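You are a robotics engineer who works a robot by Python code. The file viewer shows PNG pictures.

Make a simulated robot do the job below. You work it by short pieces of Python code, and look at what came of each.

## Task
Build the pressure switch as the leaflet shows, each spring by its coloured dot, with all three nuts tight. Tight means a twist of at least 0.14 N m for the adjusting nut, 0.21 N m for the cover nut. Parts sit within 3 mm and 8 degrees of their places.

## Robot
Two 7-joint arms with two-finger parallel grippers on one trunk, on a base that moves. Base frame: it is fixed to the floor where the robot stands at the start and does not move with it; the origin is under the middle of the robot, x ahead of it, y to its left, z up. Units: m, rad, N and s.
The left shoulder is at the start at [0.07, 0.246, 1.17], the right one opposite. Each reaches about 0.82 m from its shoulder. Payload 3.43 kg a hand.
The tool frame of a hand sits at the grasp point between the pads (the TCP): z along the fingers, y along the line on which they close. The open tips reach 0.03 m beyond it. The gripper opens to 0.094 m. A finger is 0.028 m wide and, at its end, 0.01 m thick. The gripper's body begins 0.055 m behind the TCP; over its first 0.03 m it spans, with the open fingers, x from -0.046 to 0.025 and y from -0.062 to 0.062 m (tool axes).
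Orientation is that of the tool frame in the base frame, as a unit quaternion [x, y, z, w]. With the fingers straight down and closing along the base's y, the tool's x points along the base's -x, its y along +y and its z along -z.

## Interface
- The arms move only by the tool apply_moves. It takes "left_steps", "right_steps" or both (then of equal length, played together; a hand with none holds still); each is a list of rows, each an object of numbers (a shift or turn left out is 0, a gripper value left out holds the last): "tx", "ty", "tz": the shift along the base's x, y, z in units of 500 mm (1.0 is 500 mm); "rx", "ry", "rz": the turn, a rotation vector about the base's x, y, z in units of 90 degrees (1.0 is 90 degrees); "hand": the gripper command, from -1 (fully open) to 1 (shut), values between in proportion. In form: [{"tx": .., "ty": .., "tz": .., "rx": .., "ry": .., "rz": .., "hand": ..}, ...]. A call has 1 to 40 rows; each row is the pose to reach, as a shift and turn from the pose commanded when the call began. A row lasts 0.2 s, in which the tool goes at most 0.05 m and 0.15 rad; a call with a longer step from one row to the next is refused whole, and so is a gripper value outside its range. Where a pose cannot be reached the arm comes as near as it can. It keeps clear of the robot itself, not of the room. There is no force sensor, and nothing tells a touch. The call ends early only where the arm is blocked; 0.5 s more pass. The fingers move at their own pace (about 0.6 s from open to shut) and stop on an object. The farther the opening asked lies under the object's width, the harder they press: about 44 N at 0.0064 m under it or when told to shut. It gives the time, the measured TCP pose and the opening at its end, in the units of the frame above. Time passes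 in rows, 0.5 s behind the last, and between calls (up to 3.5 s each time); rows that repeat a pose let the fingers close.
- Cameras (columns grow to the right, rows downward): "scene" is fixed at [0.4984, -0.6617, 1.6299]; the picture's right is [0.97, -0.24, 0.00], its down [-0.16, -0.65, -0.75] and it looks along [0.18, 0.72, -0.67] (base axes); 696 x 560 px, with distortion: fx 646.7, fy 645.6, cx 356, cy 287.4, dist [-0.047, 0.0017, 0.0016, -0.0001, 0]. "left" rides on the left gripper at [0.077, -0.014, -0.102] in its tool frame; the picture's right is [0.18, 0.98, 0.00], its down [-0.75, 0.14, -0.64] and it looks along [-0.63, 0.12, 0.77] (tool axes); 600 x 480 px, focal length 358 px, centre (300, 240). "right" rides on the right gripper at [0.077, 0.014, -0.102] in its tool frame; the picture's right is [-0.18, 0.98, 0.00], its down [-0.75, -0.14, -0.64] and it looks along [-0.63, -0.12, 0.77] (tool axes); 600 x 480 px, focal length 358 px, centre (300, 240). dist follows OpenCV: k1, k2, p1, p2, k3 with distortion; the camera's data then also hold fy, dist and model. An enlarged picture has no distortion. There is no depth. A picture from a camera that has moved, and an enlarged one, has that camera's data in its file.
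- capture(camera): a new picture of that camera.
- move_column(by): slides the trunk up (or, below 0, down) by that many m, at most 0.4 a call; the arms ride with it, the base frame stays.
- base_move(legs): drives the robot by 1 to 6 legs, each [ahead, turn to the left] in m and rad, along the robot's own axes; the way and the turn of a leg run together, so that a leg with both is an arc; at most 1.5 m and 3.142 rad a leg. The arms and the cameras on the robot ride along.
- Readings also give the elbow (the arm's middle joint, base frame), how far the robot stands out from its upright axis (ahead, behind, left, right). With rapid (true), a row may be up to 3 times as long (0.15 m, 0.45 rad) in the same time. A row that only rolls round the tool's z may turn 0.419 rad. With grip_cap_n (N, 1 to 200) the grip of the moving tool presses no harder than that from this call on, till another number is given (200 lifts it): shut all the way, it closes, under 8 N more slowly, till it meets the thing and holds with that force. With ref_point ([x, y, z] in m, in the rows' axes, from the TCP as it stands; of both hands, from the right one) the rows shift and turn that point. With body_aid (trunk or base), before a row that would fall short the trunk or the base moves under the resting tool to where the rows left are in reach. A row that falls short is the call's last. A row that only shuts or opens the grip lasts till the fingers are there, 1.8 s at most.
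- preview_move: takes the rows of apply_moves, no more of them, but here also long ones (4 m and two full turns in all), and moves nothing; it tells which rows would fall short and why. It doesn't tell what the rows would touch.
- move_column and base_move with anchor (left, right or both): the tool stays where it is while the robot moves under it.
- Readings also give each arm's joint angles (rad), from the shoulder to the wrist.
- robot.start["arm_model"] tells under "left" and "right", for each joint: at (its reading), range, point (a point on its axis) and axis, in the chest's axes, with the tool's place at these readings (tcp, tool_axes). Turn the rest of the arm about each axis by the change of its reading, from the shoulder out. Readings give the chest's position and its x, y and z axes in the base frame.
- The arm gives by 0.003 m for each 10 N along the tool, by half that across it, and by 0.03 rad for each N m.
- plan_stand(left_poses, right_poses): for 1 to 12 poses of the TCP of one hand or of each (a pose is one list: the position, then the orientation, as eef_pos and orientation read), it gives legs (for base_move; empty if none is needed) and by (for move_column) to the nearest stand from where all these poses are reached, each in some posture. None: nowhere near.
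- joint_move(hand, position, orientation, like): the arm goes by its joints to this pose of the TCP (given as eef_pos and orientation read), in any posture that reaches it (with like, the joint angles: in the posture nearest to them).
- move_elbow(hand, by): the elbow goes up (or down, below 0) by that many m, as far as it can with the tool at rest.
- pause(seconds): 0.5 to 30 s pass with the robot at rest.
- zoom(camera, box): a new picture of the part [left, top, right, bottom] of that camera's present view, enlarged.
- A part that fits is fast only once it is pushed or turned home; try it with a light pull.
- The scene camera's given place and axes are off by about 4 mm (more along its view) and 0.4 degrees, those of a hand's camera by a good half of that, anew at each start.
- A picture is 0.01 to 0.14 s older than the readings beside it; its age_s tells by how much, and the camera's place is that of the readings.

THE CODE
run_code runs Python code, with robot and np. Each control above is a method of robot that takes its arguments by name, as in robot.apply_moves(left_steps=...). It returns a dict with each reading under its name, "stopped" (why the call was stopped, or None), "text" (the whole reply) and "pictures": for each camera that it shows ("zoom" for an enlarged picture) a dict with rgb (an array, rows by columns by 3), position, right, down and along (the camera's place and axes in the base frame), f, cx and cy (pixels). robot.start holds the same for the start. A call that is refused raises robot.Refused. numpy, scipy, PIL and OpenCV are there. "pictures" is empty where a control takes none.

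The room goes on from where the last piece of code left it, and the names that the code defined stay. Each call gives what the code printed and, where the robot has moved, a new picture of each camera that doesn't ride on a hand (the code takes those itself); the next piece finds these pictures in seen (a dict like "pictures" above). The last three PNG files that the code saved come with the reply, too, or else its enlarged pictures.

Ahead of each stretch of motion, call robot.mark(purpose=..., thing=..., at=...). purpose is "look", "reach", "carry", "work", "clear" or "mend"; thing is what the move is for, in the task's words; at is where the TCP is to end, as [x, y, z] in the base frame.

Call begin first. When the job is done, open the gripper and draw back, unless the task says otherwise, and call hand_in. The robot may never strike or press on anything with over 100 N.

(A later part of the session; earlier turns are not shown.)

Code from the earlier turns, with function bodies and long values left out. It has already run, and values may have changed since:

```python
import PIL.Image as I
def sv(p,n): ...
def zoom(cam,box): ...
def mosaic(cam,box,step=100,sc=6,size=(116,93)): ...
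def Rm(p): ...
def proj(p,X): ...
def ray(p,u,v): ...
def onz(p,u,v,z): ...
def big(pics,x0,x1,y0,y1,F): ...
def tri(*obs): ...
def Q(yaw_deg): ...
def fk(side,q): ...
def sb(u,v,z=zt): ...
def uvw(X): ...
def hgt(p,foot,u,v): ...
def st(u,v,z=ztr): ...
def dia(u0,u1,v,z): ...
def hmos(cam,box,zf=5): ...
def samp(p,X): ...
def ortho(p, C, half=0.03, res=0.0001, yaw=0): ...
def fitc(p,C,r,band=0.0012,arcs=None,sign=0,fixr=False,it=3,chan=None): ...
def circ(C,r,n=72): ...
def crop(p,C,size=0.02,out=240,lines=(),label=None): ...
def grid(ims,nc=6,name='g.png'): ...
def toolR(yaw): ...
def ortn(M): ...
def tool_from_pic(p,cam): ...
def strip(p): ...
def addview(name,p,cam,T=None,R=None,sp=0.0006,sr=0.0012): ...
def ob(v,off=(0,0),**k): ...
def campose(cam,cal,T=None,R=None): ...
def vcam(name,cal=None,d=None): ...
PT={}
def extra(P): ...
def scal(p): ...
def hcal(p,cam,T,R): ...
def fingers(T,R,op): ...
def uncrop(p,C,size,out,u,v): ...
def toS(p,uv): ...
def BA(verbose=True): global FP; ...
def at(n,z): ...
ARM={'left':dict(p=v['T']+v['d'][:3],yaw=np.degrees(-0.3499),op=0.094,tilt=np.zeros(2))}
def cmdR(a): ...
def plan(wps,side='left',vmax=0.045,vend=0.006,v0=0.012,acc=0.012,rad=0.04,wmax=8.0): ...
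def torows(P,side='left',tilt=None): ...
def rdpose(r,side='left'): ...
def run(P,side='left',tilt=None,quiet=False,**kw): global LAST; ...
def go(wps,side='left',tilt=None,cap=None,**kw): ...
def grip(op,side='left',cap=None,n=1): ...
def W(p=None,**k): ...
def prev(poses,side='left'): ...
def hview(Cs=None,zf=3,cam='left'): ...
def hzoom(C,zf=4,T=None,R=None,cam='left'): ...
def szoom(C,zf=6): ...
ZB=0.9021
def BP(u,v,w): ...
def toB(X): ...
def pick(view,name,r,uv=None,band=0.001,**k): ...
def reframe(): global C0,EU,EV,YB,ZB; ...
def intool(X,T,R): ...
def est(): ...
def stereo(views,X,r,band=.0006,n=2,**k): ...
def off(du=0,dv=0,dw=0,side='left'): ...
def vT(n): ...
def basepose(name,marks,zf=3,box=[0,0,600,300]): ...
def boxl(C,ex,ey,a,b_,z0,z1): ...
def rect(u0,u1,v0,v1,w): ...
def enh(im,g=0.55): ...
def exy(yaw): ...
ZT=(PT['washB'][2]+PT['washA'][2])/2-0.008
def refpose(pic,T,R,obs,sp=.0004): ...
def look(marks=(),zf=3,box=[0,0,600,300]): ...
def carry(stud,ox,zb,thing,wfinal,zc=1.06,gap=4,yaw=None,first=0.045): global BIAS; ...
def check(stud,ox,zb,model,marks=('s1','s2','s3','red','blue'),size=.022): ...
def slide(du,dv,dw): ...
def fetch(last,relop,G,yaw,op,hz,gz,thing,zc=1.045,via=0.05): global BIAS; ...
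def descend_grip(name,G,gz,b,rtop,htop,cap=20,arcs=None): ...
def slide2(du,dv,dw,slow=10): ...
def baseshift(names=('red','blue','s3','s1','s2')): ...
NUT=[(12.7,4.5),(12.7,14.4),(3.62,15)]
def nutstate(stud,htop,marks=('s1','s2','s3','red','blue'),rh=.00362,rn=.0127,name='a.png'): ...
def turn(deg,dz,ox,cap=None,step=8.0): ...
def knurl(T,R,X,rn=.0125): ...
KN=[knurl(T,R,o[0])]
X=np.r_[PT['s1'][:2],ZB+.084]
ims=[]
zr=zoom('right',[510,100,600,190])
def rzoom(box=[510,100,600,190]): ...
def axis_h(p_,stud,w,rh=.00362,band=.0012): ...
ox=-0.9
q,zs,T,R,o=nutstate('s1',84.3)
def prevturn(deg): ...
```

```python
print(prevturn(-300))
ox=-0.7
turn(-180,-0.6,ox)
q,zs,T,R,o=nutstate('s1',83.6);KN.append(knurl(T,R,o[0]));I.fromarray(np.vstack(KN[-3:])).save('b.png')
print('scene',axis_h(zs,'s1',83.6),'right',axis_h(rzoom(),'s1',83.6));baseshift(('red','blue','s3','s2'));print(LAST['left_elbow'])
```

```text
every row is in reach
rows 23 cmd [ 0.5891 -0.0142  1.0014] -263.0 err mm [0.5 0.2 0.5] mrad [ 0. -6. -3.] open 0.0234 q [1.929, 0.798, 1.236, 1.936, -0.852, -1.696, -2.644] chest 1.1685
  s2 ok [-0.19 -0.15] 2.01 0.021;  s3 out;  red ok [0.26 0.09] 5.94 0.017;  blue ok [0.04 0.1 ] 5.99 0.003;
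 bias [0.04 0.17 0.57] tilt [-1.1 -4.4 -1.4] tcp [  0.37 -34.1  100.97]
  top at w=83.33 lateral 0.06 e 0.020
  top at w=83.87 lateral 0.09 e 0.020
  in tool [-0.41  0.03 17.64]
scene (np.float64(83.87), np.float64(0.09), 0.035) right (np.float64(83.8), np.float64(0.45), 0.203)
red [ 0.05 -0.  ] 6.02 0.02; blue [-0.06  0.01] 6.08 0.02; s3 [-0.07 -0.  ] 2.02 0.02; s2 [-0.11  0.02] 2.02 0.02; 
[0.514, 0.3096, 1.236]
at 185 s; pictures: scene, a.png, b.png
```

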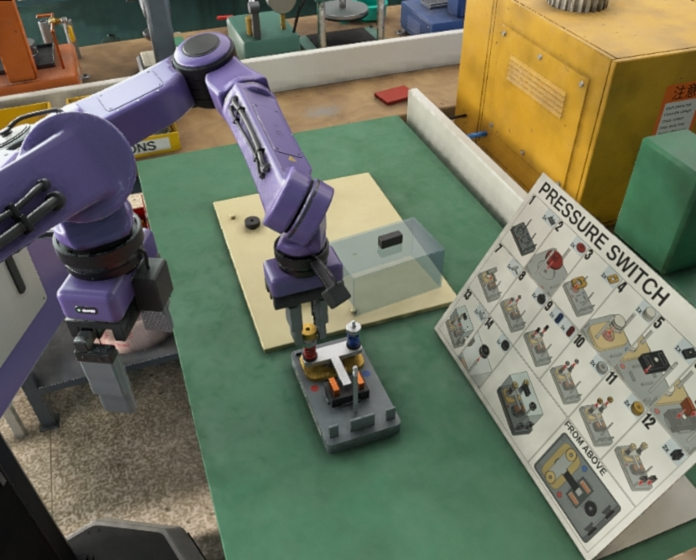

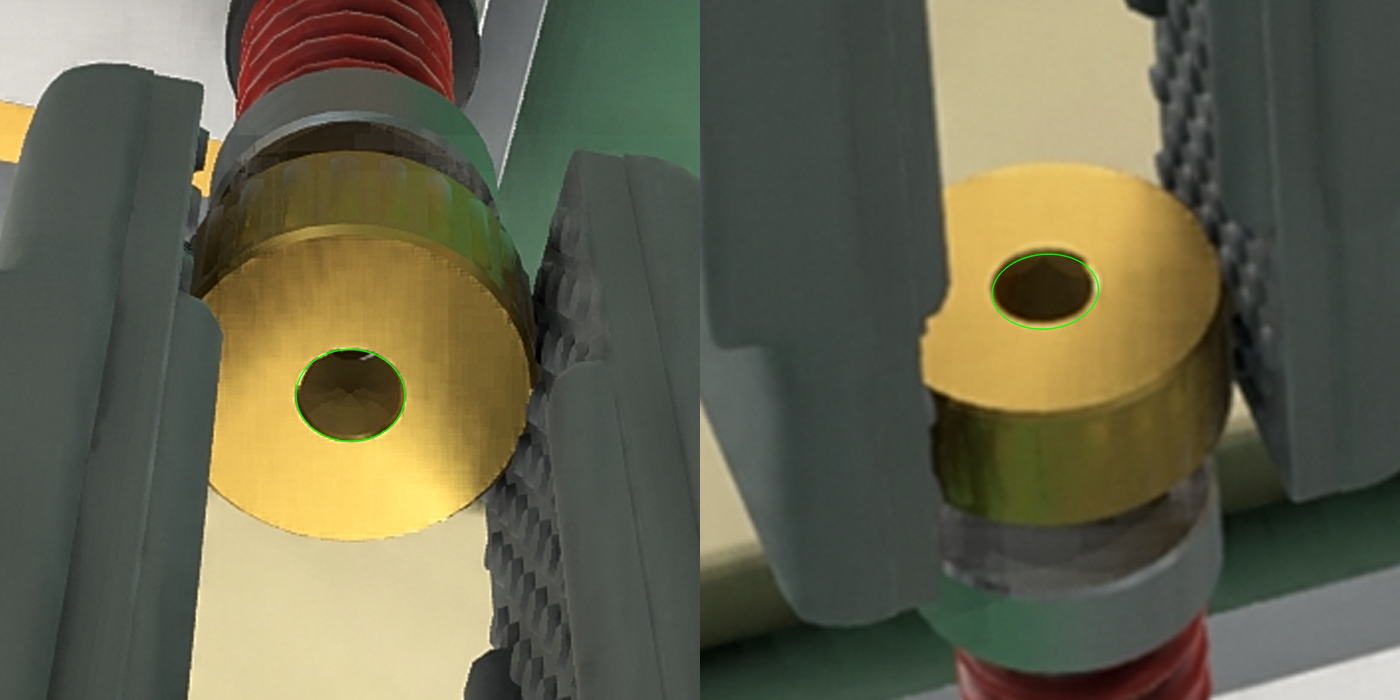

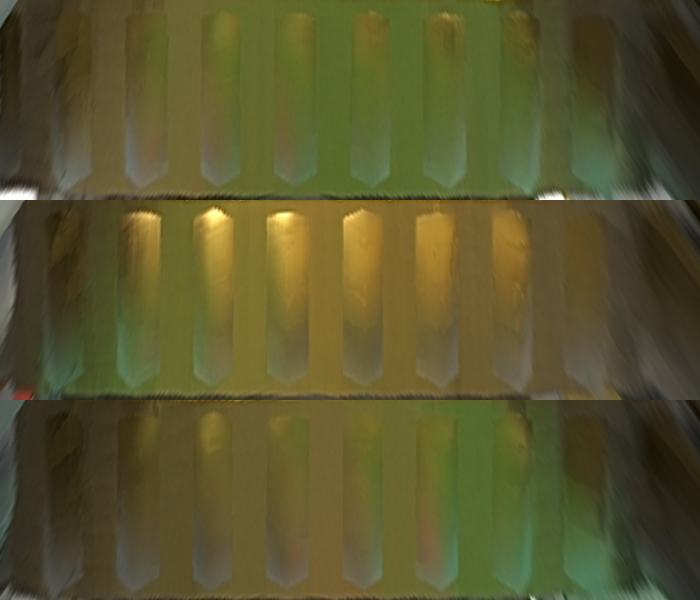

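```python
def rollrows(p,y0,y1,op,step=23.5):
    n=int(np.ceil(abs(y1-y0)/step))+1
    t=np.r_[0.5,np.ones(n-2),0.5] if n>2 else np.ones(n);t=np.cumsum(t)/t.sum()
    return [[*p,y0+(y1-y0)*k,op] for k in t]
def pv(P): return robot.preview_move(left_steps=torows(np.array(P)))['text']
a=ARM['left'];AX=PT['s1']-np.array([0.0001,0.0002,0]);AX[2]=a['p'][2]
for y1 in (60,97,120): print(y1,pv([[*a['p'],a['yaw'],.034],[*AX,a['yaw'],.034]]+rollrows(AX,a['yaw'],y1,.034)))
```

```text
60 left hand would fall short: row 11, 12, 13, 14, 15, 16 (row 11: joint 6, 7 at its end (1 is at the shoulder); short by 0.001 m and 1.78 rad; another posture of the arm reaches the last pose; with body_aid the robot looks for a place from which the rows are in reach)
97 left hand would fall short: row 11, 12, 13, 14, 15, 16 (row 11: joint 6, 7 at its end (1 is at the shoulder); short by 0.001 m and 1.85 rad; another posture of the arm reaches the last pose; with body_aid the robot looks for a place from which the rows are in reach)
120 left hand would fall short: row 11, 12, 13, 14, 15, 16 (row 11: joint 6, 7 at its end (1 is at the shoulder); short by 0.001 m and 1.85 rad; another posture of the arm reaches the last pose; with body_aid the robot looks for a place from which the rows are in reach)
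at 185 s; pictures: scene
```

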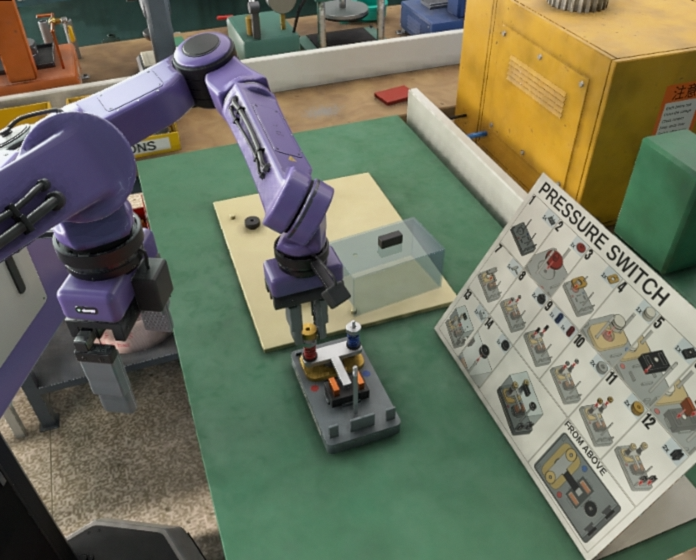

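```python
def torows(P,side='left',tilt=None):
    a=ARM[side];rows=[]
    for q in P:
        d=(np.array(q[:3])-a['p'])/0.5
        rows.append(dict(tx=float(d[0]),ty=float(d[1]),tz=float(d[2]),rz=float((q[3]-a['yaw'])/90),hand=float(np.clip(1-2*q[4]/0.094,-1,1))))
    return rows
for y1 in (50,97,120,160): print(y1,pv([[*a['p'],a['yaw'],.034],[*AX,a['yaw'],.034]]+rollrows(AX,a['yaw'],y1,.034)))
for y1 in (-280,-300,-330): print(y1,pv(rollrows(a['p'],a['yaw'],y1,0)))
```

```text
50 every row is in reach
97 every row is in reach
120 every row is in reach
Traceback (most recent call last):
  File "code85", line 7, in <module>
    for y1 in (50,97,120,160): print(y1,pv([[*a['p'],a['yaw'],.034],[*AX,a['yaw'],.034]]+rollrows(AX,a['yaw'],y1,.034)))
                                        ~~^^^^^^^^^^^^^^^^^^^^^^^^^^^^^^^^^^^^^^^^^^^^^^^^^^^^^^^^^^^^^^^^^^^^^^^^^^^^^
  File "code84", line 5, in pv
    def pv(P): return robot.preview_move(left_steps=torows(np.array(P)))['text']
                      ~~~~~~~~~~~~~~~~~~^^^^^^^^^^^^^^^^^^^^^^^^^^^^^^^^
Refused: 4.569444444444445 is not a number from -4.44444 to 4.44444
at 185 s; pictures: scene
```

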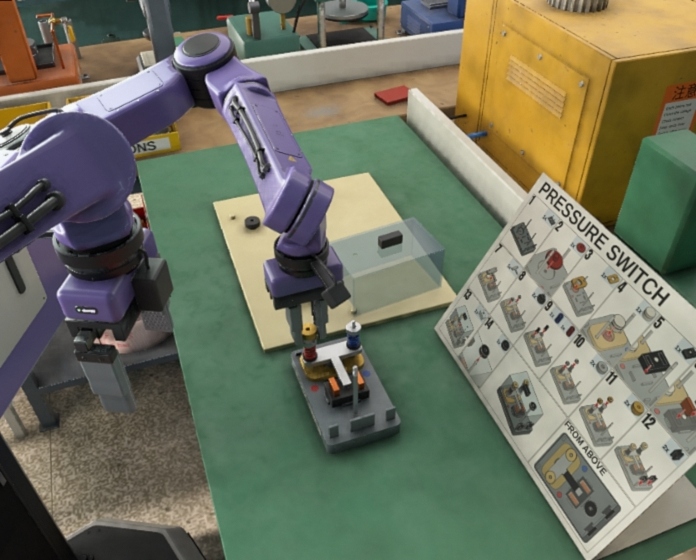

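```python
def regrip(stud,dz,y1,cap,op=.040):
    a=ARM['left'];AX=PT[stud]-np.array([0.0001,0.0002,0]);AX[2]=a['p'][2]+dz/1000
    run([[*a['p'],a['yaw'],op],[*AX,a['yaw'],op]]+rollrows(AX,a['yaw'],y1,op))
    grip(0,cap=cap)
def stroke(deg,step=15):
    a=ARM['left'];run(rollrows(a['p'],a['yaw'],a['yaw']+deg,0,step))
def state(stud,w,rh=.00362,rn=.0125):
    q,zs,T,R,o=nutstate(stud,w,rh=rh);KN.append(knurl(T,R,o[0],rn));I.fromarray(np.vstack(KN[-3:])).save('b.png');return q,zs,T,R,o
regrip('s1',0,97,25)
state('s1',83.8)
print(pv(rollrows(ARM['left']['p'],97,-263,0,15)))
```

```text
rows 19 cmd [ 0.5891 -0.0139  1.0014] 97.0 err mm [-0.   1.9 -1.8] mrad [-0.  3.  2.] open 0.0408 q [2.702, -0.169, 0.164, 1.934, 0.353, -0.876, 2.407] chest 1.1711
rows 1 cmd [ 0.5891 -0.0139  1.0014] 97.0 err mm [-0.2  2.  -1.8] mrad [-1.  1.  2.] open 0.0235 q [2.702, -0.169, 0.164, 1.936, 0.353, -0.873, 2.405] chest 1.1711
  s2 ok [-0.32  0.06] 2.01 0.021;  s3 out;  red ok [-0.25 -0.06] 5.96 0.035;  blue ok [-0.18 -0.03] 6.01 0.002;
 bias [ 0.07  0.56 -1.02] tilt [-1.7  3.2  3. ] tcp [ -0.38 -33.99  99.39]
  top at w=83.51 lateral 0.15 e 0.021
  top at w=83.88 lateral 0.07 e 0.021
  in tool [ 0.36  0.11 15.87]
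every row is in reach
at 191 s; pictures: scene, a.png, b.png
```

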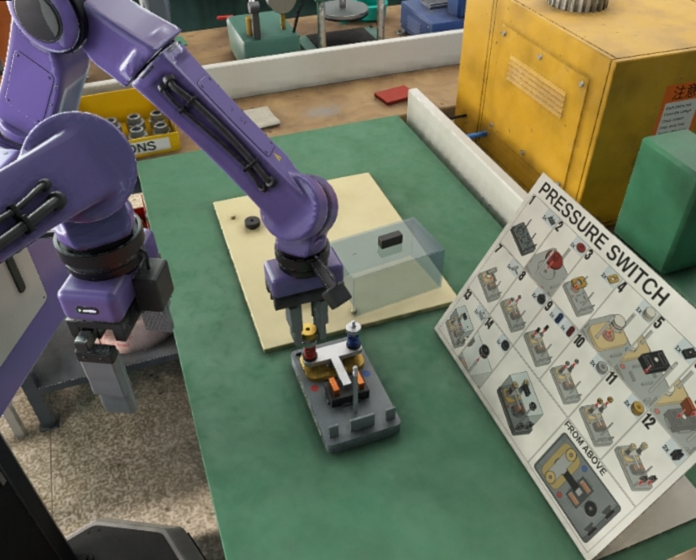

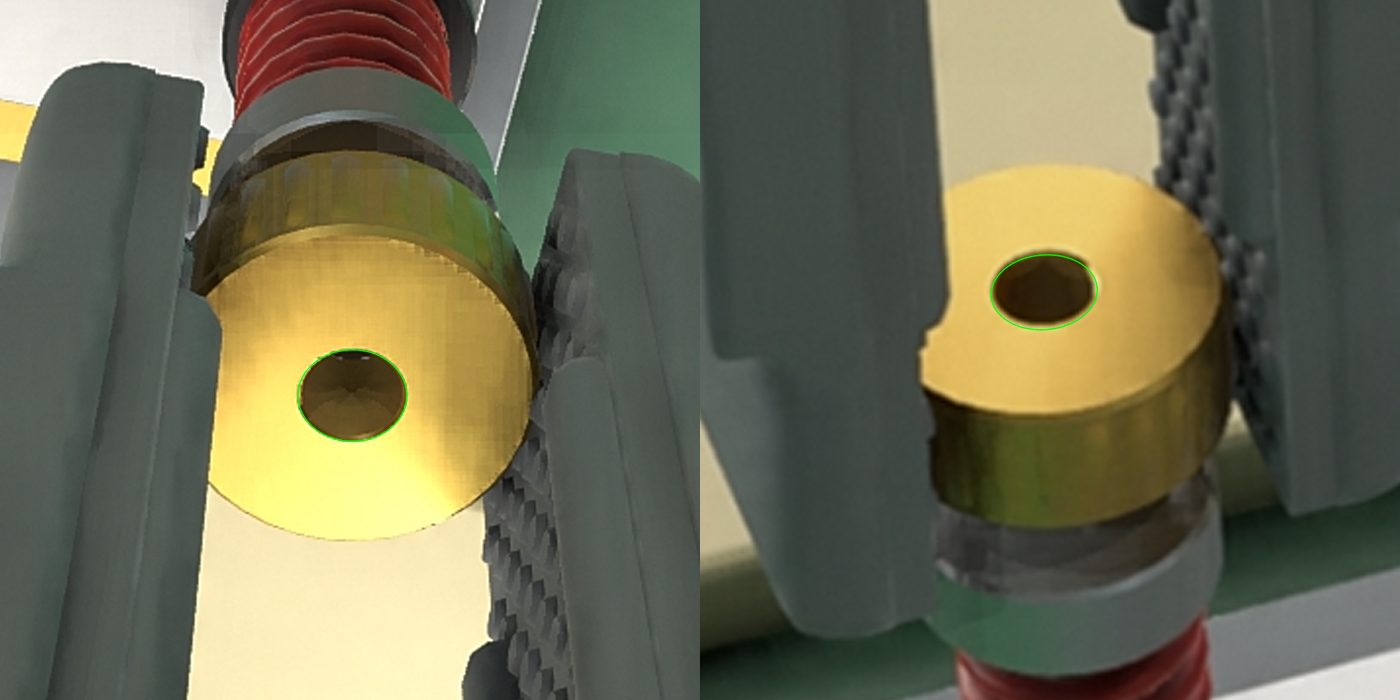

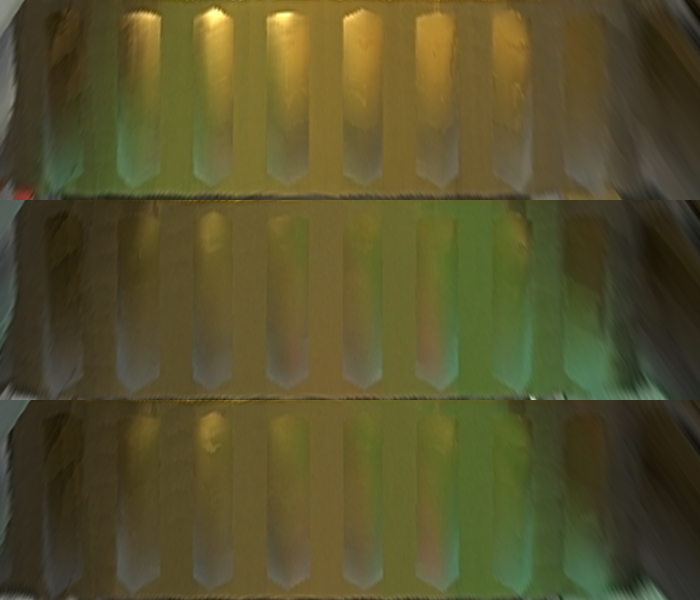

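```python
a=ARM['left'];run(rollrows(a['p'],97,-263,0,15),grip_cap_n=20)
state('s1',82.9);baseshift(('red','blue','s3','s2'));
```

```text
rows 25 cmd [ 0.5891 -0.0139  1.0014] -263.0 err mm [-0.1  1.3 -2.8] mrad [ 0.  0. -2.] open 0.0235 q [1.925, 0.796, 1.227, 1.936, -0.857, -1.688, -2.649] chest 1.1708
  s2 ok [-0.03  0.4 ] 2.02 0.02;  s3 out;  red ok [-0.17 -0.08] 5.98 0.016;  blue ok [0.19 0.02] 6.04 0.003;
 bias [-0.06  0.38 -1.72] tilt [ 1.7  1.3 -1.1] tcp [ -0.21 -34.15  98.68]
  top at w=82.66 lateral 0.29 e 0.023
  top at w=82.91 lateral 0.07 e 0.020
  in tool [ 0.27  0.12 16.02]
red [0.05 0.  ] 6.02 0.02; blue [-0.07  0.02] 6.08 0.02; s3 [-0.07  0.  ] 2.02 0.02; s2 [-0.1   0.03] 2.02 0.02;
at 197 s; pictures: scene, a.png, b.png
```

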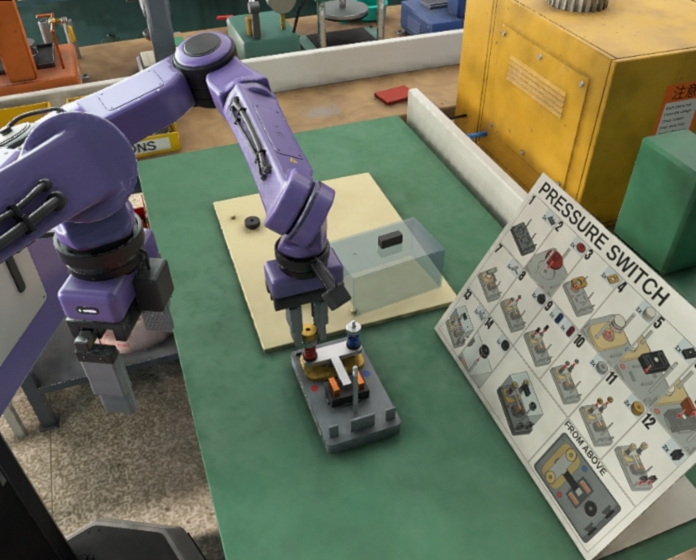

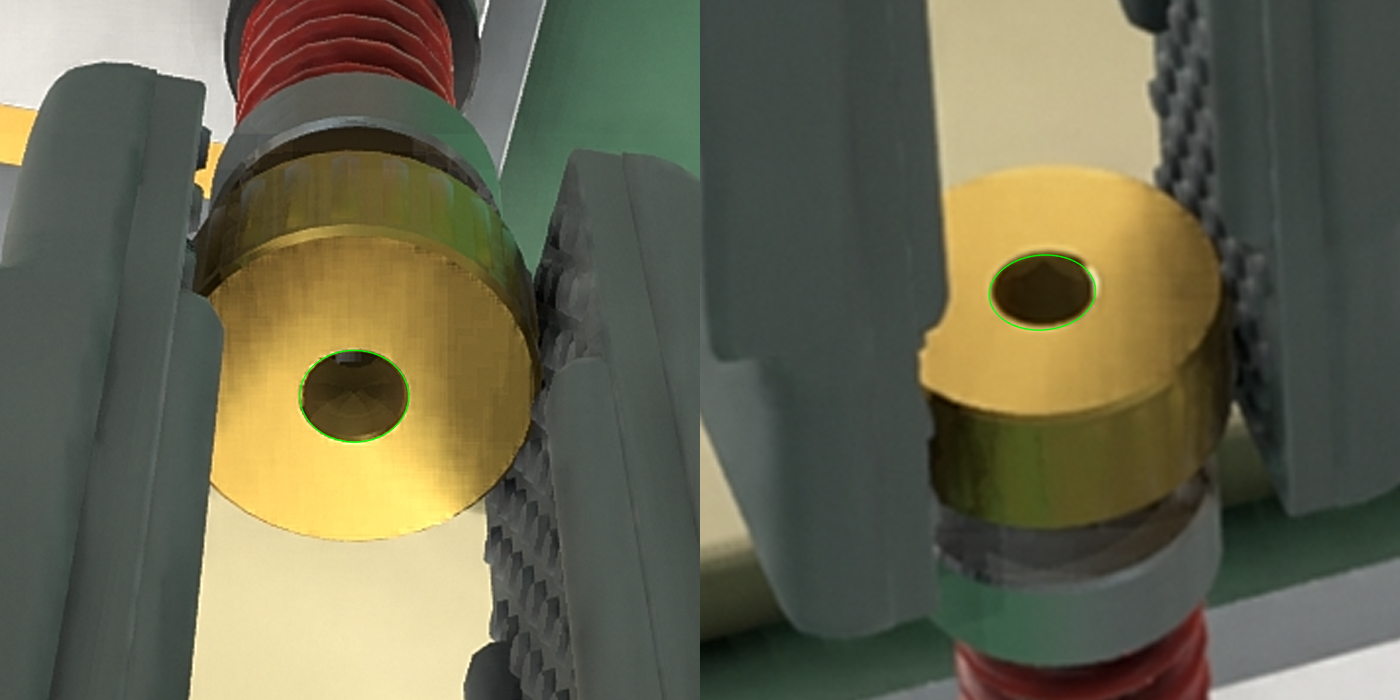

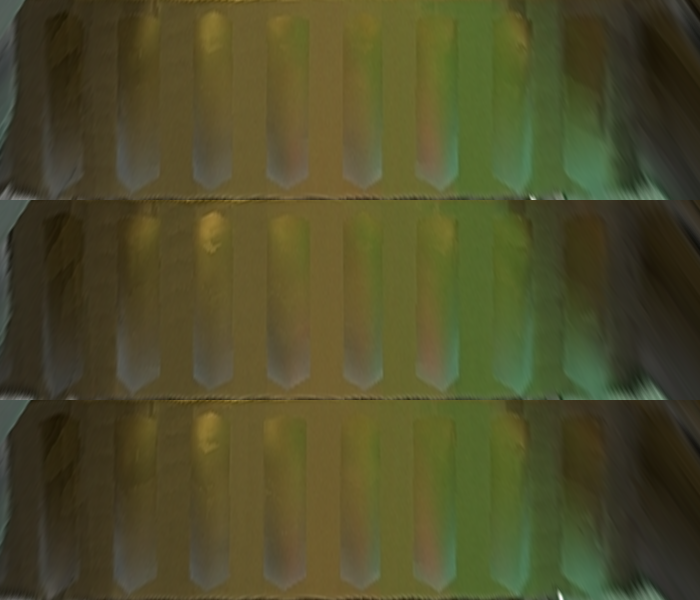

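```python
def rundown(stud,w,n,dz=-0.5,cap=20,y0=97,y1=-263,rh=.00362,rn=.0125):
    for i in range(n):
        regrip(stud,dz,y0,cap);stroke(y1-y0)
        q,zs,T,R,o=state(stud,w-1,rh,rn);w2=toB(o[1])[2];print('== drop',round(w-w2,2));d=w-w2;w=w2
        if abs(d-1)>0.15: break
    baseshift([m for m in ('red','blue','s3') if m!=stud]);return w
w=rundown('s1',82.91,3)
```

```text
rows 19 cmd [ 0.5891 -0.0139  1.0009] 97.0 err mm [ 0.4  0.9 -0.5] mrad [ 0.  0. -1.] open 0.0394 q [2.704, -0.161, 0.169, 1.939, 0.332, -0.867, 2.416] chest 1.1685
rows 1 cmd [ 0.5891 -0.0139  1.0009] 97.0 err mm [ 0.4  1.1 -0.9] mrad [ 1.  1. -2.] open 0.0235 q [2.702, -0.161, 0.169, 1.939, 0.332, -0.866, 2.416] chest 1.1685
rows 25 cmd [ 0.5891 -0.0139  1.0009] -263.0 err mm [ 0.4  1.6 -2.6] mrad [ 5.  3. -6.] open 0.0235 q [1.906, 0.799, 1.248, 1.934, -0.86, -1.705, -2.641] chest 1.1712
  s2 ok [ 0.08 -0.05] 2.02 0.022;  s3 out;  red ok [-0.19 -0.38] 5.98 0.004;  blue ok [ 0.13 -0.37] 6.03 0.003;
 bias [-0.06  0.79 -1.58] tilt [ 3.9  2.9 -2.4] tcp [ -0.62 -34.1   98.32]
  top at w=81.63 lateral 0.25 e 0.023
  top at w=81.91 lateral 0.07 e 0.021
  in tool [ 0.72  0.11 16.69]
== drop 1.0
rows 19 cmd [ 0.5891 -0.0139  1.0004] 97.0 err mm [-1.1  0.7 -1.3] mrad [-0.  3. -1.] open 0.0399 q [2.698, -0.148, 0.176, 1.936, 0.316, -0.871, 2.429] chest 1.1707
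rows 1 cmd [ 0.5891 -0.0139  1.0004] 97.0 err mm [-0.7  0.5 -1.5] mrad [-0.  3.  1.] open 0.0237 q [2.697, -0.148, 0.175, 1.934, 0.316, -0.871, 2.431] chest 1.1703
rows 25 cmd [ 0.5891 -0.0139  1.0004] -263.0 err mm [-0.5  0.7 -1.1] mrad [ 0. -3.  5.] open 0.0241 q [1.899, 0.806, 1.255, 1.939, -0.867, -1.705, -2.628] chest 1.1709
  s2 ok [0.01 0.1 ] 2.02 0.021;  s3 out;  red ok [-0.09 -0.19] 5.98 0.002;  blue ok [ 0.17 -0.13] 6.03 0.003;
 bias [-0.12  0.64 -1.35] tilt [ 0.6 -1.6  6.9] tcp [ -0.48 -34.18  98.05]
  top at w=80.61 lateral 0.26 e 0.020
  top at w=80.92 lateral 0.08 e 0.020
  in tool [ 0.52  0.12 17.45]
== drop 0.99
rows 19 cmd [ 0.5891 -0.0139  0.9999] 97.0 err mm [-0.   0.8  0.5] mrad [0. 0. 1.] open 0.04 q [2.698, -0.145, 0.18, 1.937, 0.304, -0.866, 2.442] chest 1.169
rows 1 cmd [ 0.5891 -0.0139  0.9999] 97.0 err mm [-0.1  0.9 -0.3] mrad [0. 0. 1.] open 0.0242 q [2.697, -0.145, 0.18, 1.936, 0.304, -0.867, 2.443] chest 1.169
rows 25 cmd [ 0.5891 -0.0139  0.9999] -263.0 err mm [-0.1  1.3  0. ] mrad [1. 4. 1.] open 0.0243 q [1.904, 0.801, 1.253, 1.934, -0.855, -1.71, -2.634] chest 1.1686
  s2 ok [-0.32  0.04] 2.01 0.022;  s3 out;  red ok [-0.41  0.04] 5.97 0.005;  blue ok [-0.31 -0.07] 6.02 0.003;
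 bias [ 0.14  0.43 -0.42] tilt [2.1 3.9 2.5] tcp [ -0.24 -33.93  98.49]
  top at w=80.69 lateral 0.12 e 0.021
  top at w=80.93 lateral 0.08 e 0.019
  in tool [ 0.29  0.12 17.79]
== drop -0.01
red [ 0.03 -0.01] 6.02 0.02; blue [-0.07  0.  ] 6.08 0.02; s3 [-0.08 -0.01] 2.02 0.02;
at 232 s; pictures: scene, a.png, b.png
```

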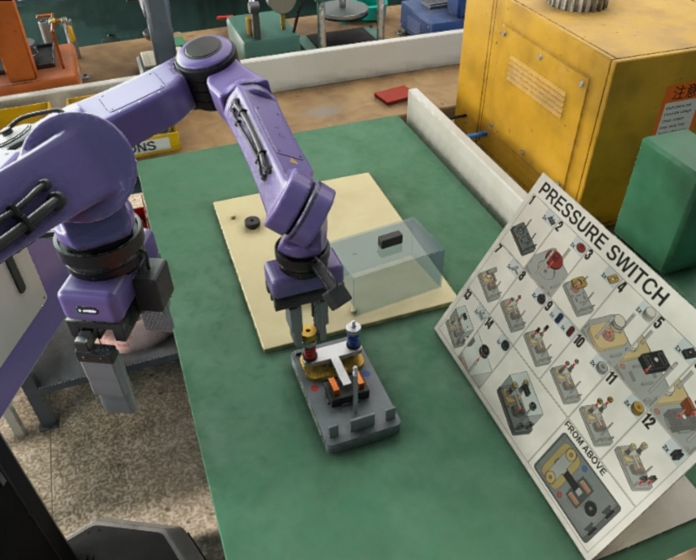

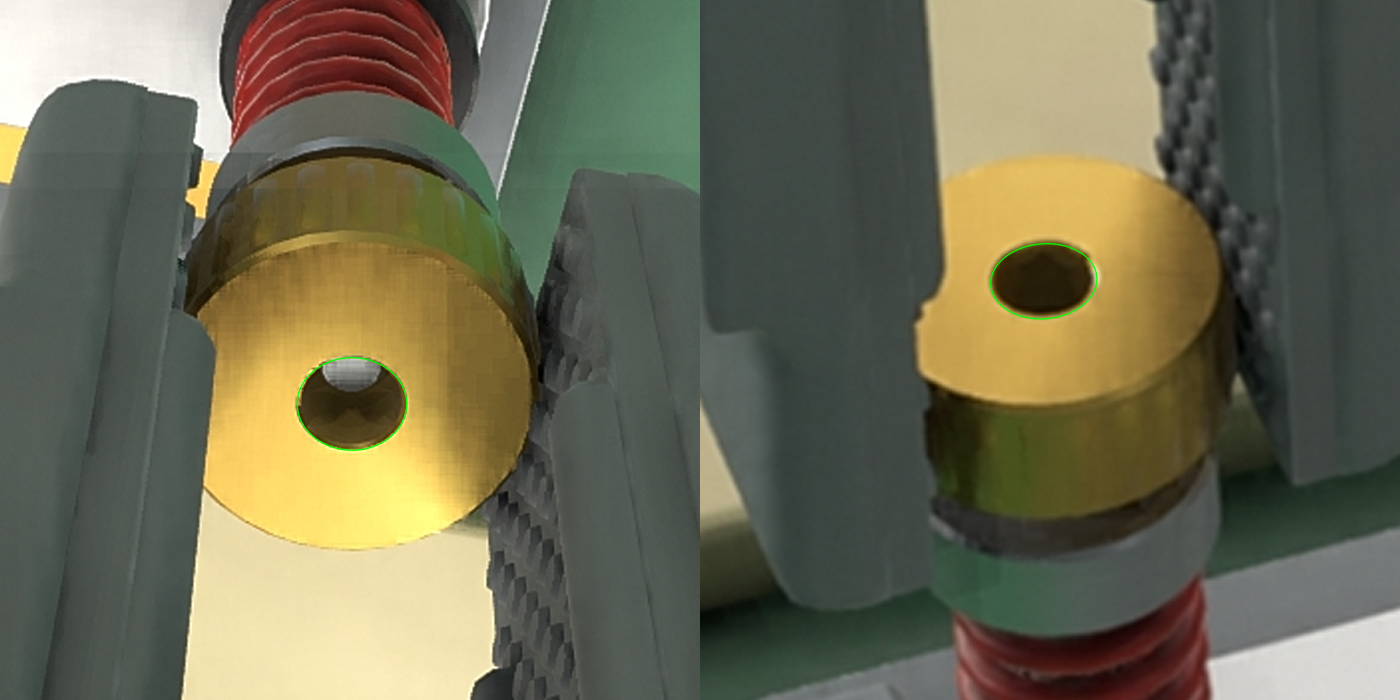

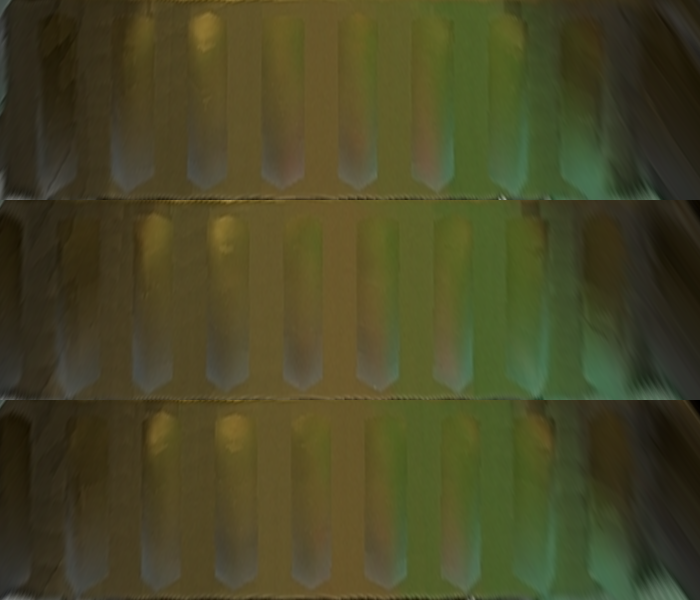

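```python
a=ARM['left'];P=[[*a['p'],a['yaw'],0]]+[[*a['p'],a['yaw']-k,0] for k in (4,8,12,16)]
print(pv(P))
run(P,grip_cap_n=34)
q,zs,T,R,o=state('s1',80.9);baseshift(('red','blue','s3','s2'));
```

```text
every row is in reach
rows 5 cmd [ 0.5891 -0.0139  0.9999] -279.0 err mm [-0.1  1.2  0. ] mrad [5. 4. 4.] open 0.0237 q [1.874, 0.806, 1.286, 1.934, -0.862, -1.737, -2.894] chest 1.1686
  s2 ok [-0.37  0.06] 2.01 0.02;  s3 out;  red ok [-0.38  0.14] 5.97 0.002;  blue ok [-0.33  0.06] 6.01 0.001;
 bias [ 0.15  0.28 -0.49] tilt [4.1 2.  6. ] tcp [ -0.09 -33.95  98.41]
  top at w=80.56 lateral 0.08 e 0.020
  top at w=80.91 lateral 0.07 e 0.020
  in tool [ 0.17  0.06 17.86]
red [ 0.03 -0.  ] 6.02 0.02; blue [-0.07  0.01] 6.08 0.02; s3 [-0.07 -0.02] 2.02 0.02; s2 [-0.11  0.02] 2.02 0.02;
at 234 s; pictures: scene, a.png, b.png
```

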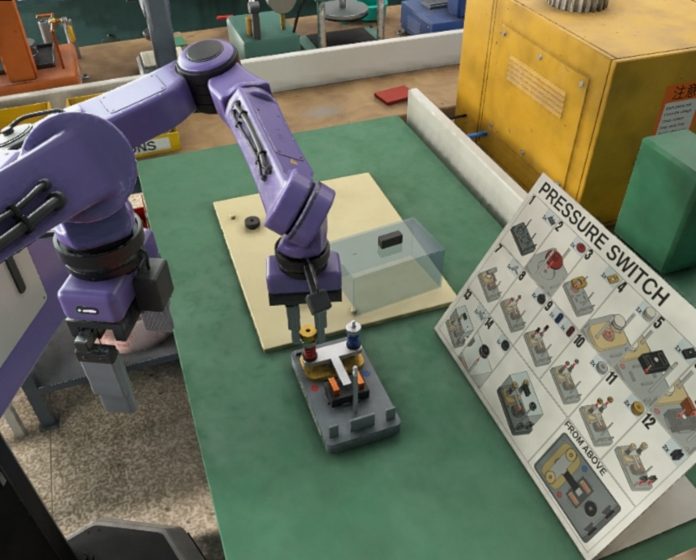

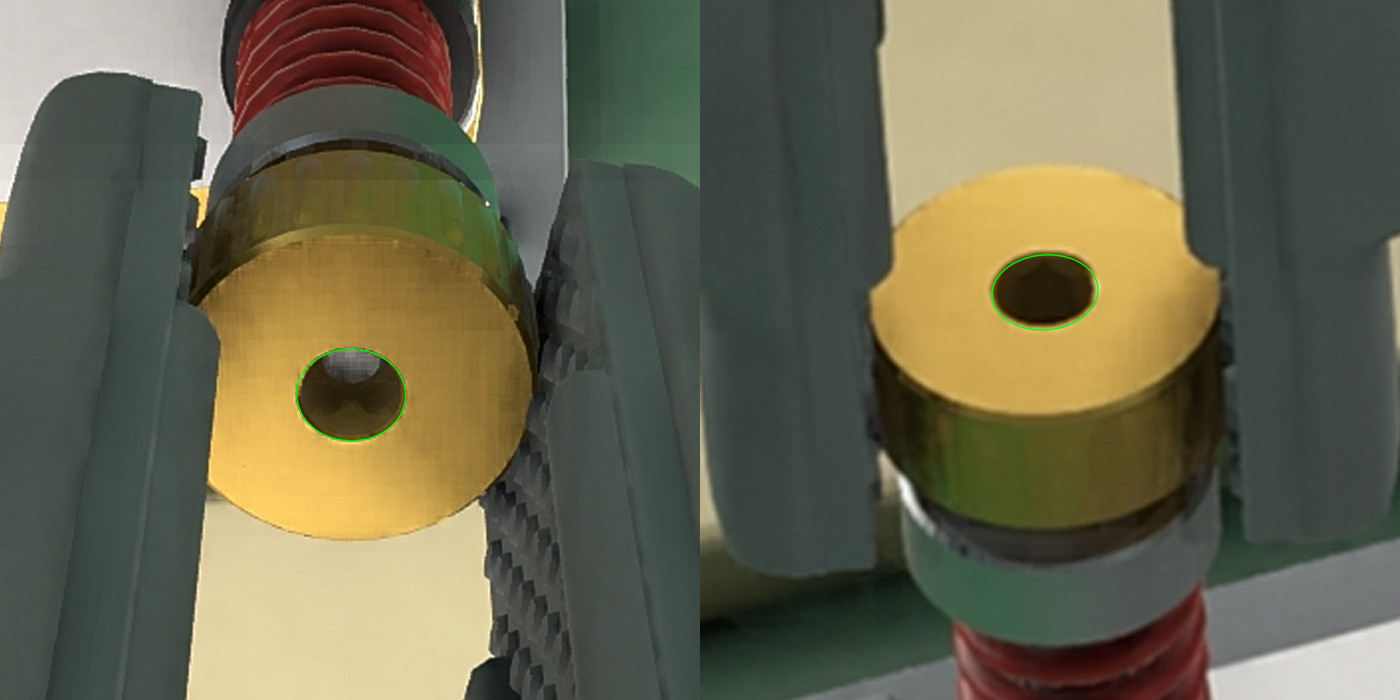

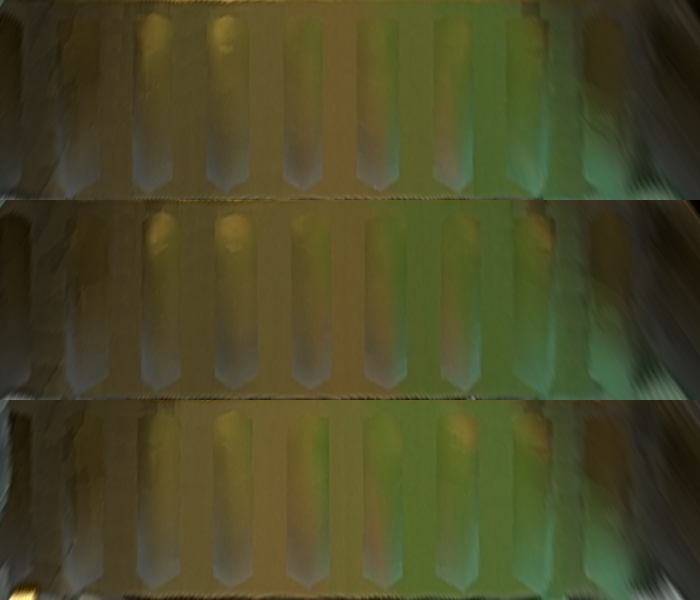

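```python
a=ARM['left'];P=[[*a['p'],a['yaw']-k,0] for k in (3.5,7)]
t=pv(P);print(t)
if t.startswith('every'):
    run(P)
    q,zs,T,R,o=state('s1',80.9);baseshift(('red','blue','s3','s2'))
```

```text
every row is in reach
rows 2 cmd [ 0.5891 -0.0139  0.9999] -286.0 err mm [1.4 0.2 0.3] mrad [ 5. -4. 11.] open 0.0236 q [1.845, 0.815, 1.323, 1.939, -0.869, -1.765, -2.991] chest 1.168
  s2 ok [-0.21 -0.26] 2.03 0.02;  s3 out;  red ok [-0.32 -0.36] 5.98 0.033;  blue ok [-0.16 -0.36] 6.02 0.013;
 bias [ 0.15  0.83 -0.36] tilt [ 5.  -2.1 11.8] tcp [ -0.63 -33.88  98.54]
  top at w=80.41 lateral 0.16 e 0.020
  top at w=80.91 lateral 0.07 e 0.019
  in tool [ 0.75  0.06 18.13]
red [ 0.03 -0.  ] 6.02 0.02; blue [-0.07  0.  ] 6.08 0.02; s3 [-0.08 -0.02] 2.02 0.02; s2 [-0.11  0.03] 2.01 0.02;
at 235 s; pictures: scene, a.png, b.png
```

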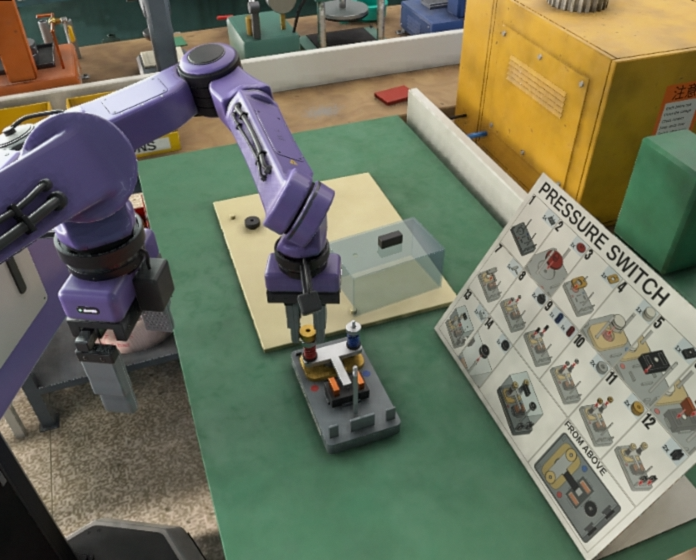

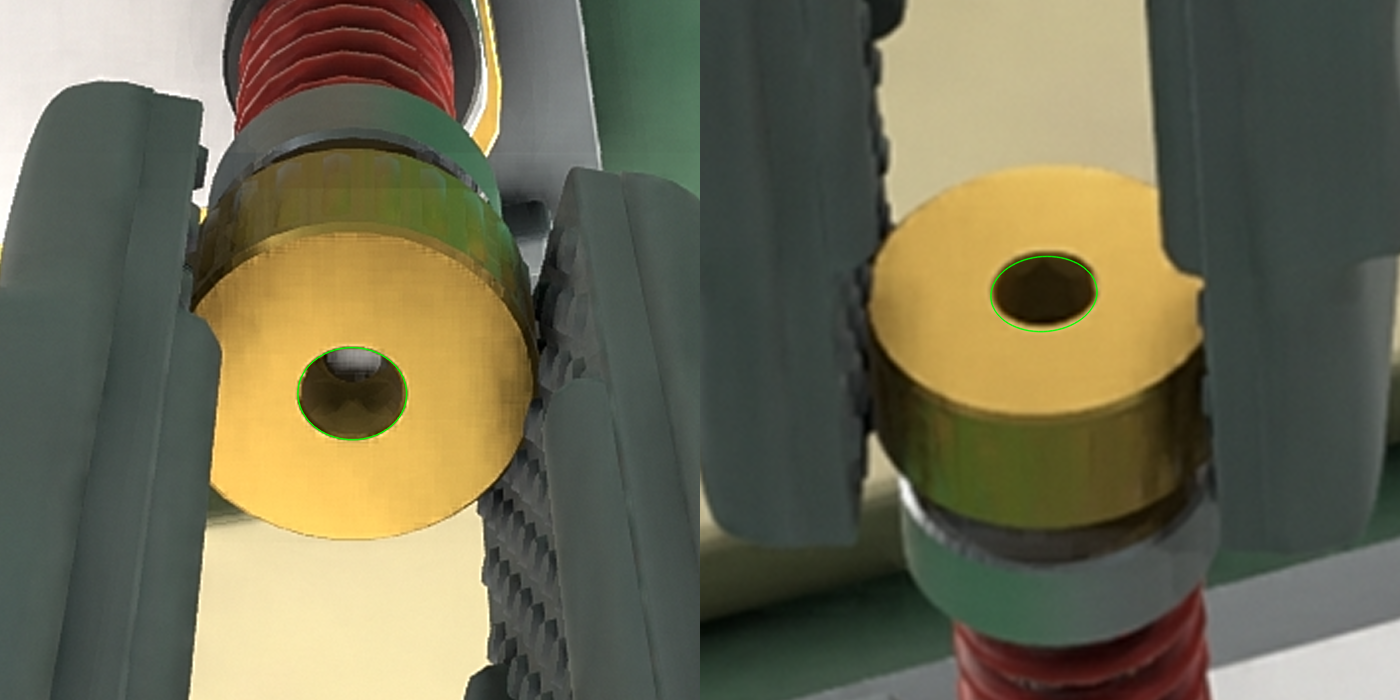

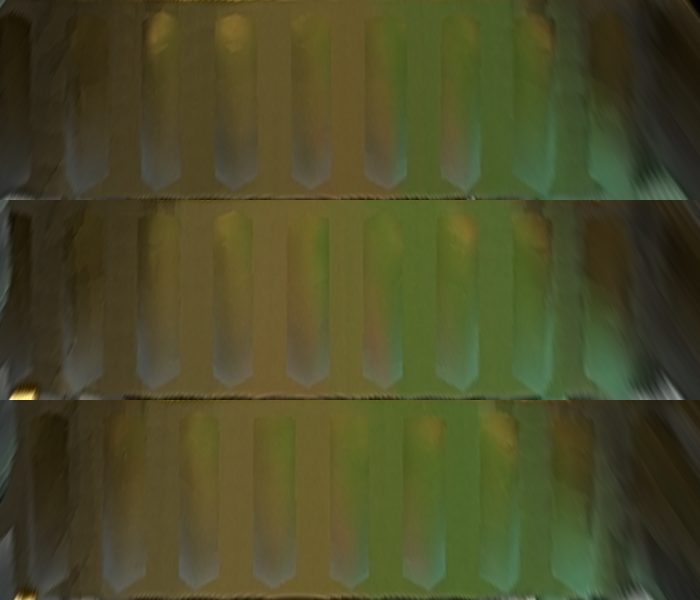

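```python
G=at('nutA',ZT);BTRAY=np.array([-0.0004,0.001,-0.0006])
a=ARM['left'];p=a['p'].copy()
robot.mark(purpose='clear',thing='first adjusting nut',at=[p[0],p[1],1.04])
run([[*p,a['yaw'],0.04]])
q,T,R=look(['s2','red','blue'])
BIAS=BTRAY.copy()
P=plan([W([p[0],p[1],1.04],yaw=a['yaw']+8,r=0.015),W([G[0]-.004,G[1]-.04,1.03],op=0.038,yaw=-90,r=0.04),W(G+[0,0,.083]-BIAS,yaw=-83,r=.012),W(G+[0,0,.058]-BIAS,v=.03)])
t=pv(P);print(len(P),t)
if t.startswith('every'):
    robot.mark(purpose='reach',thing='second adjusting nut',at=(G+[0,0,.035]).tolist())
    run(P)
    q,T,R=look(['nutA'],4,[180,70,420,240]);b=T-ARM['left']['p'];sv(q,'a.png');print(LAST['left_elbow'])
    zs=szoom(BP(0,0,60));sv(zs,'b.png');print(axis_h(zs,'s1',80.9))
```

```text
rows 1 cmd [ 0.5891 -0.0139  0.9999] -286.0 err mm [-0.  -0.4 -1. ] mrad [ 2. -3. -2.] open 0.0407 q [1.843, 0.813, 1.325, 1.939, -0.871, -1.765, -2.998] chest 1.1679
  s2 ok [0.92 0.39] 2.03 0.018;  red ok [0.63 0.05] 5.98 0.033;  blue ok [0.93 0.05] 6.03 0.024;
 bias [-0.93  0.28 -0.84] tilt [ 4.  -1.6  1.2] tcp [ -0.21 -35.01  98.06]
29 every row is in reach
rows 29 cmd [0.6275 0.445  0.9487] -83.0 err mm [ 0.3  1.7 -1. ] mrad [ 3.  0. -1.] open 0.0384 q [2.244, 1.944, 1.005, 1.752, -1.087, -2.072, -0.532] chest 1.1714
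  nutA BAD [0.09 1.29] 3.33 0.027;
 bias [-0.35  0.94 -0.78] tilt [ 2.5 -1.4  0.9] tcp [-452.14   56.88   46.97]
[0.2958, 0.4867, 1.11]
(np.float64(80.85), np.float64(0.05), 0.039)
at 242 s; pictures: scene, a.png, b.png
```

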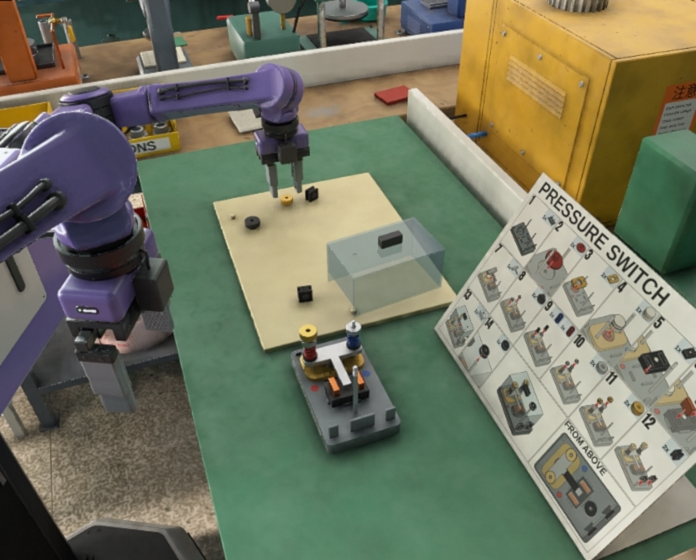

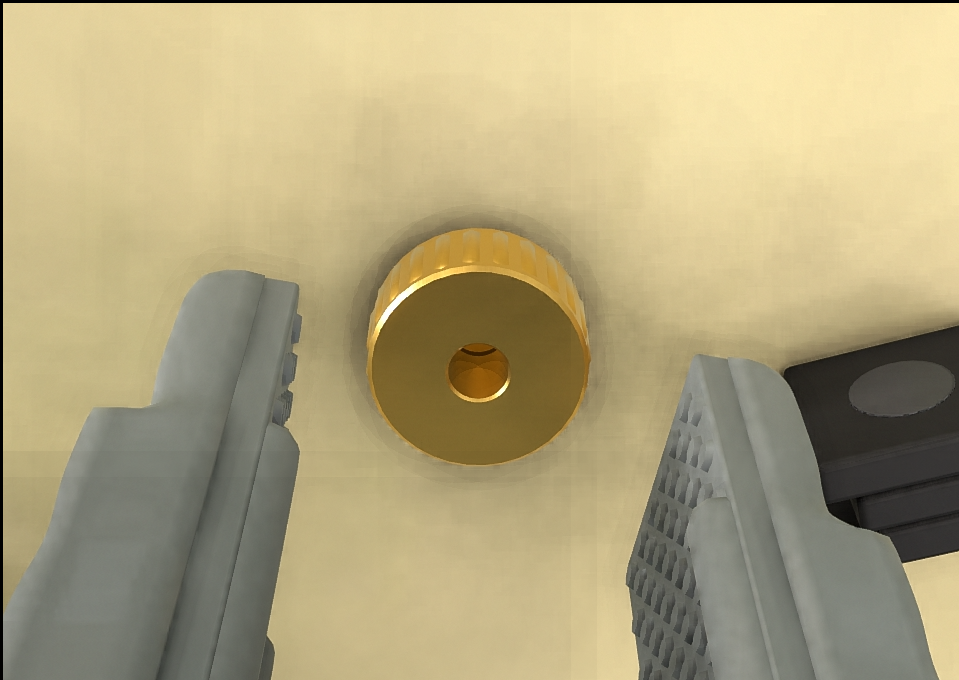

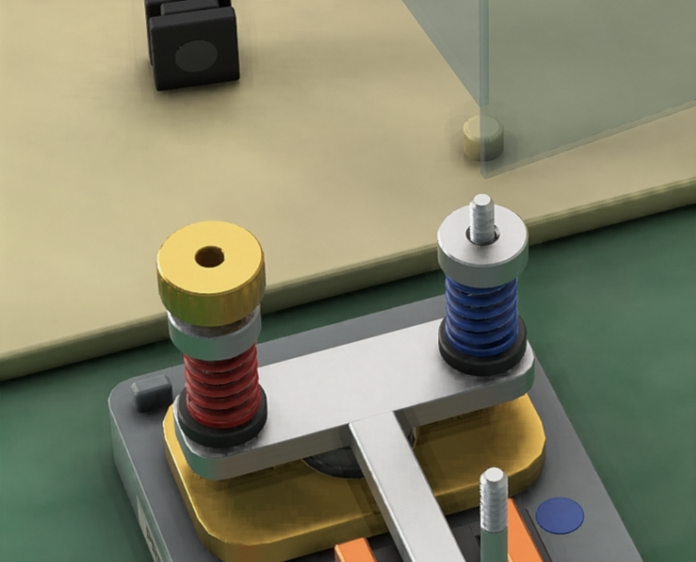

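```python
C,r_,e=fitc(q,onz(q,479.5,373.5,ZT+.015),.00362,.0004,fixr=True);print(C-PT['nutA'],e);G=np.r_[C[:2],ZT]
t0,t1=descend_grip('x',G,.035,b,.00362,.015,cap=25)
print(LAST['left_elbow'])
ox=t1[0];zb=t1[2]+15
p=ARM['left']['p'];tg=PT['s2']+[0,0,.04]
P=plan([W([p[0],p[1],1.045],r=.05),W([tg[0],tg[1],1.045],yaw=120,r=0.02),W(tg,v=0.015)],vend=.004);print(len(P),pv(P))
```

```text
[ 0.0004  0.0012 -0.0002] 0.08247284573847288
rows 3 cmd [0.6279 0.4462 0.9258] -83.0 err mm [-1.   0.8 -1.4] mrad [ 4. -1. -1.] open 0.0384 q [2.248, 1.953, 0.942, 1.737, -1.152, -1.984, -0.588] chest 1.1714

 bias [-0.53  1.   -1.13] tilt [2.8 0.4 1.9] tcp [-453.38   57.18   23.71]
before [-0.2423 -0.0412 19.5591] 0.003387786528352709 0.020762190860053147
rows 1 cmd [0.6279 0.4462 0.9258] -83.0 err mm [ 0.8  1.1 -2.7] mrad [ 4. -1. -1.] open 0.0233 q [2.248, 1.951, 0.941, 1.737, -1.152, -1.981, -0.586] chest 1.1714
after [-0.3782 -0.107  19.5587] 0.16780747047674208
[0.2962, 0.4875, 1.1029]
31 every row is in reach
at 244 s; pictures: scene, b.png
```

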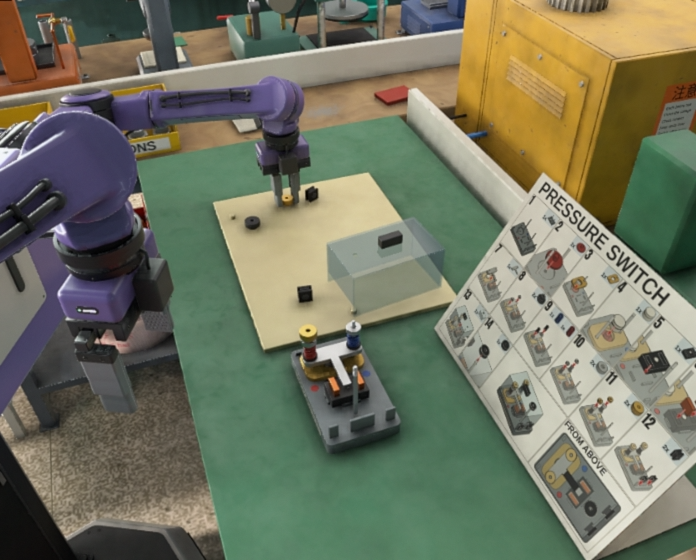

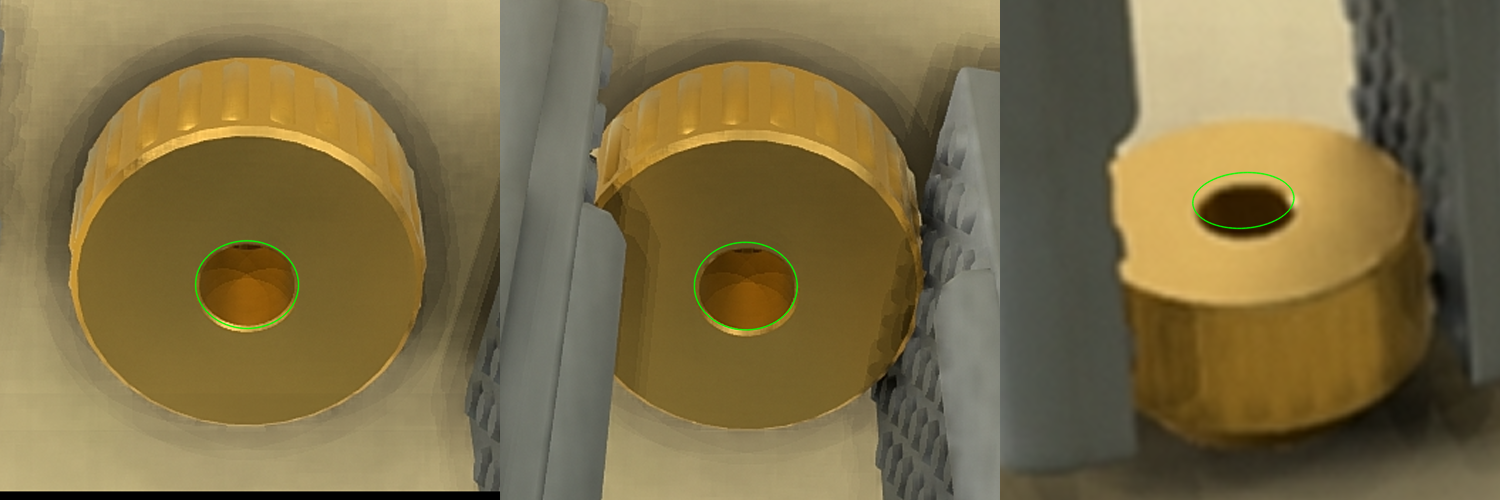

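```python
ox=-0.7;zb=34.6
carry('s2',ox,zb,'second adjusting nut onto the blue-side stud',66,zc=1.045,first=0.05,yaw=120,gap=3)
print(LAST['left_elbow'])
q,zs,X=check('s2',ox,zb,NUT,('red','blue','s3'),.024)
C=stereo([q,zs],X+[0,0,.015],.00362,.0008)
```

```text
rows 31 cmd [ 0.6574 -0.0067  1.0151] 120.0 err mm [ 1.9  1.6 -1.9] mrad [-1.  3. -4.] open 0.0233 q [2.555, -0.003, 0.162, 1.682, 0.166, -1.033, 2.925] chest 1.1701
[0.4231, 0.1376, 1.3947]
  red ok [ 0.54 -0.12] 5.94 0.035;  blue ok [ 0.32 -0.11] 5.97 0.016;  s3 out;
 bias [ 0.11  0.6  -0.35] tilt [-0.7  3.5 -3.8] tcp [  0.41  34.72 113.8 ]
bottom centre [-0.22 34.32 79.2 ] off [-0.24  0.32  3.25]
  stereo [-0.47 34.19 94.58] [0.4, 0.4] [(np.float64(3.61), 0.02), (np.float64(3.92), 0.11)]
at 250 s; pictures: scene, a.png
```

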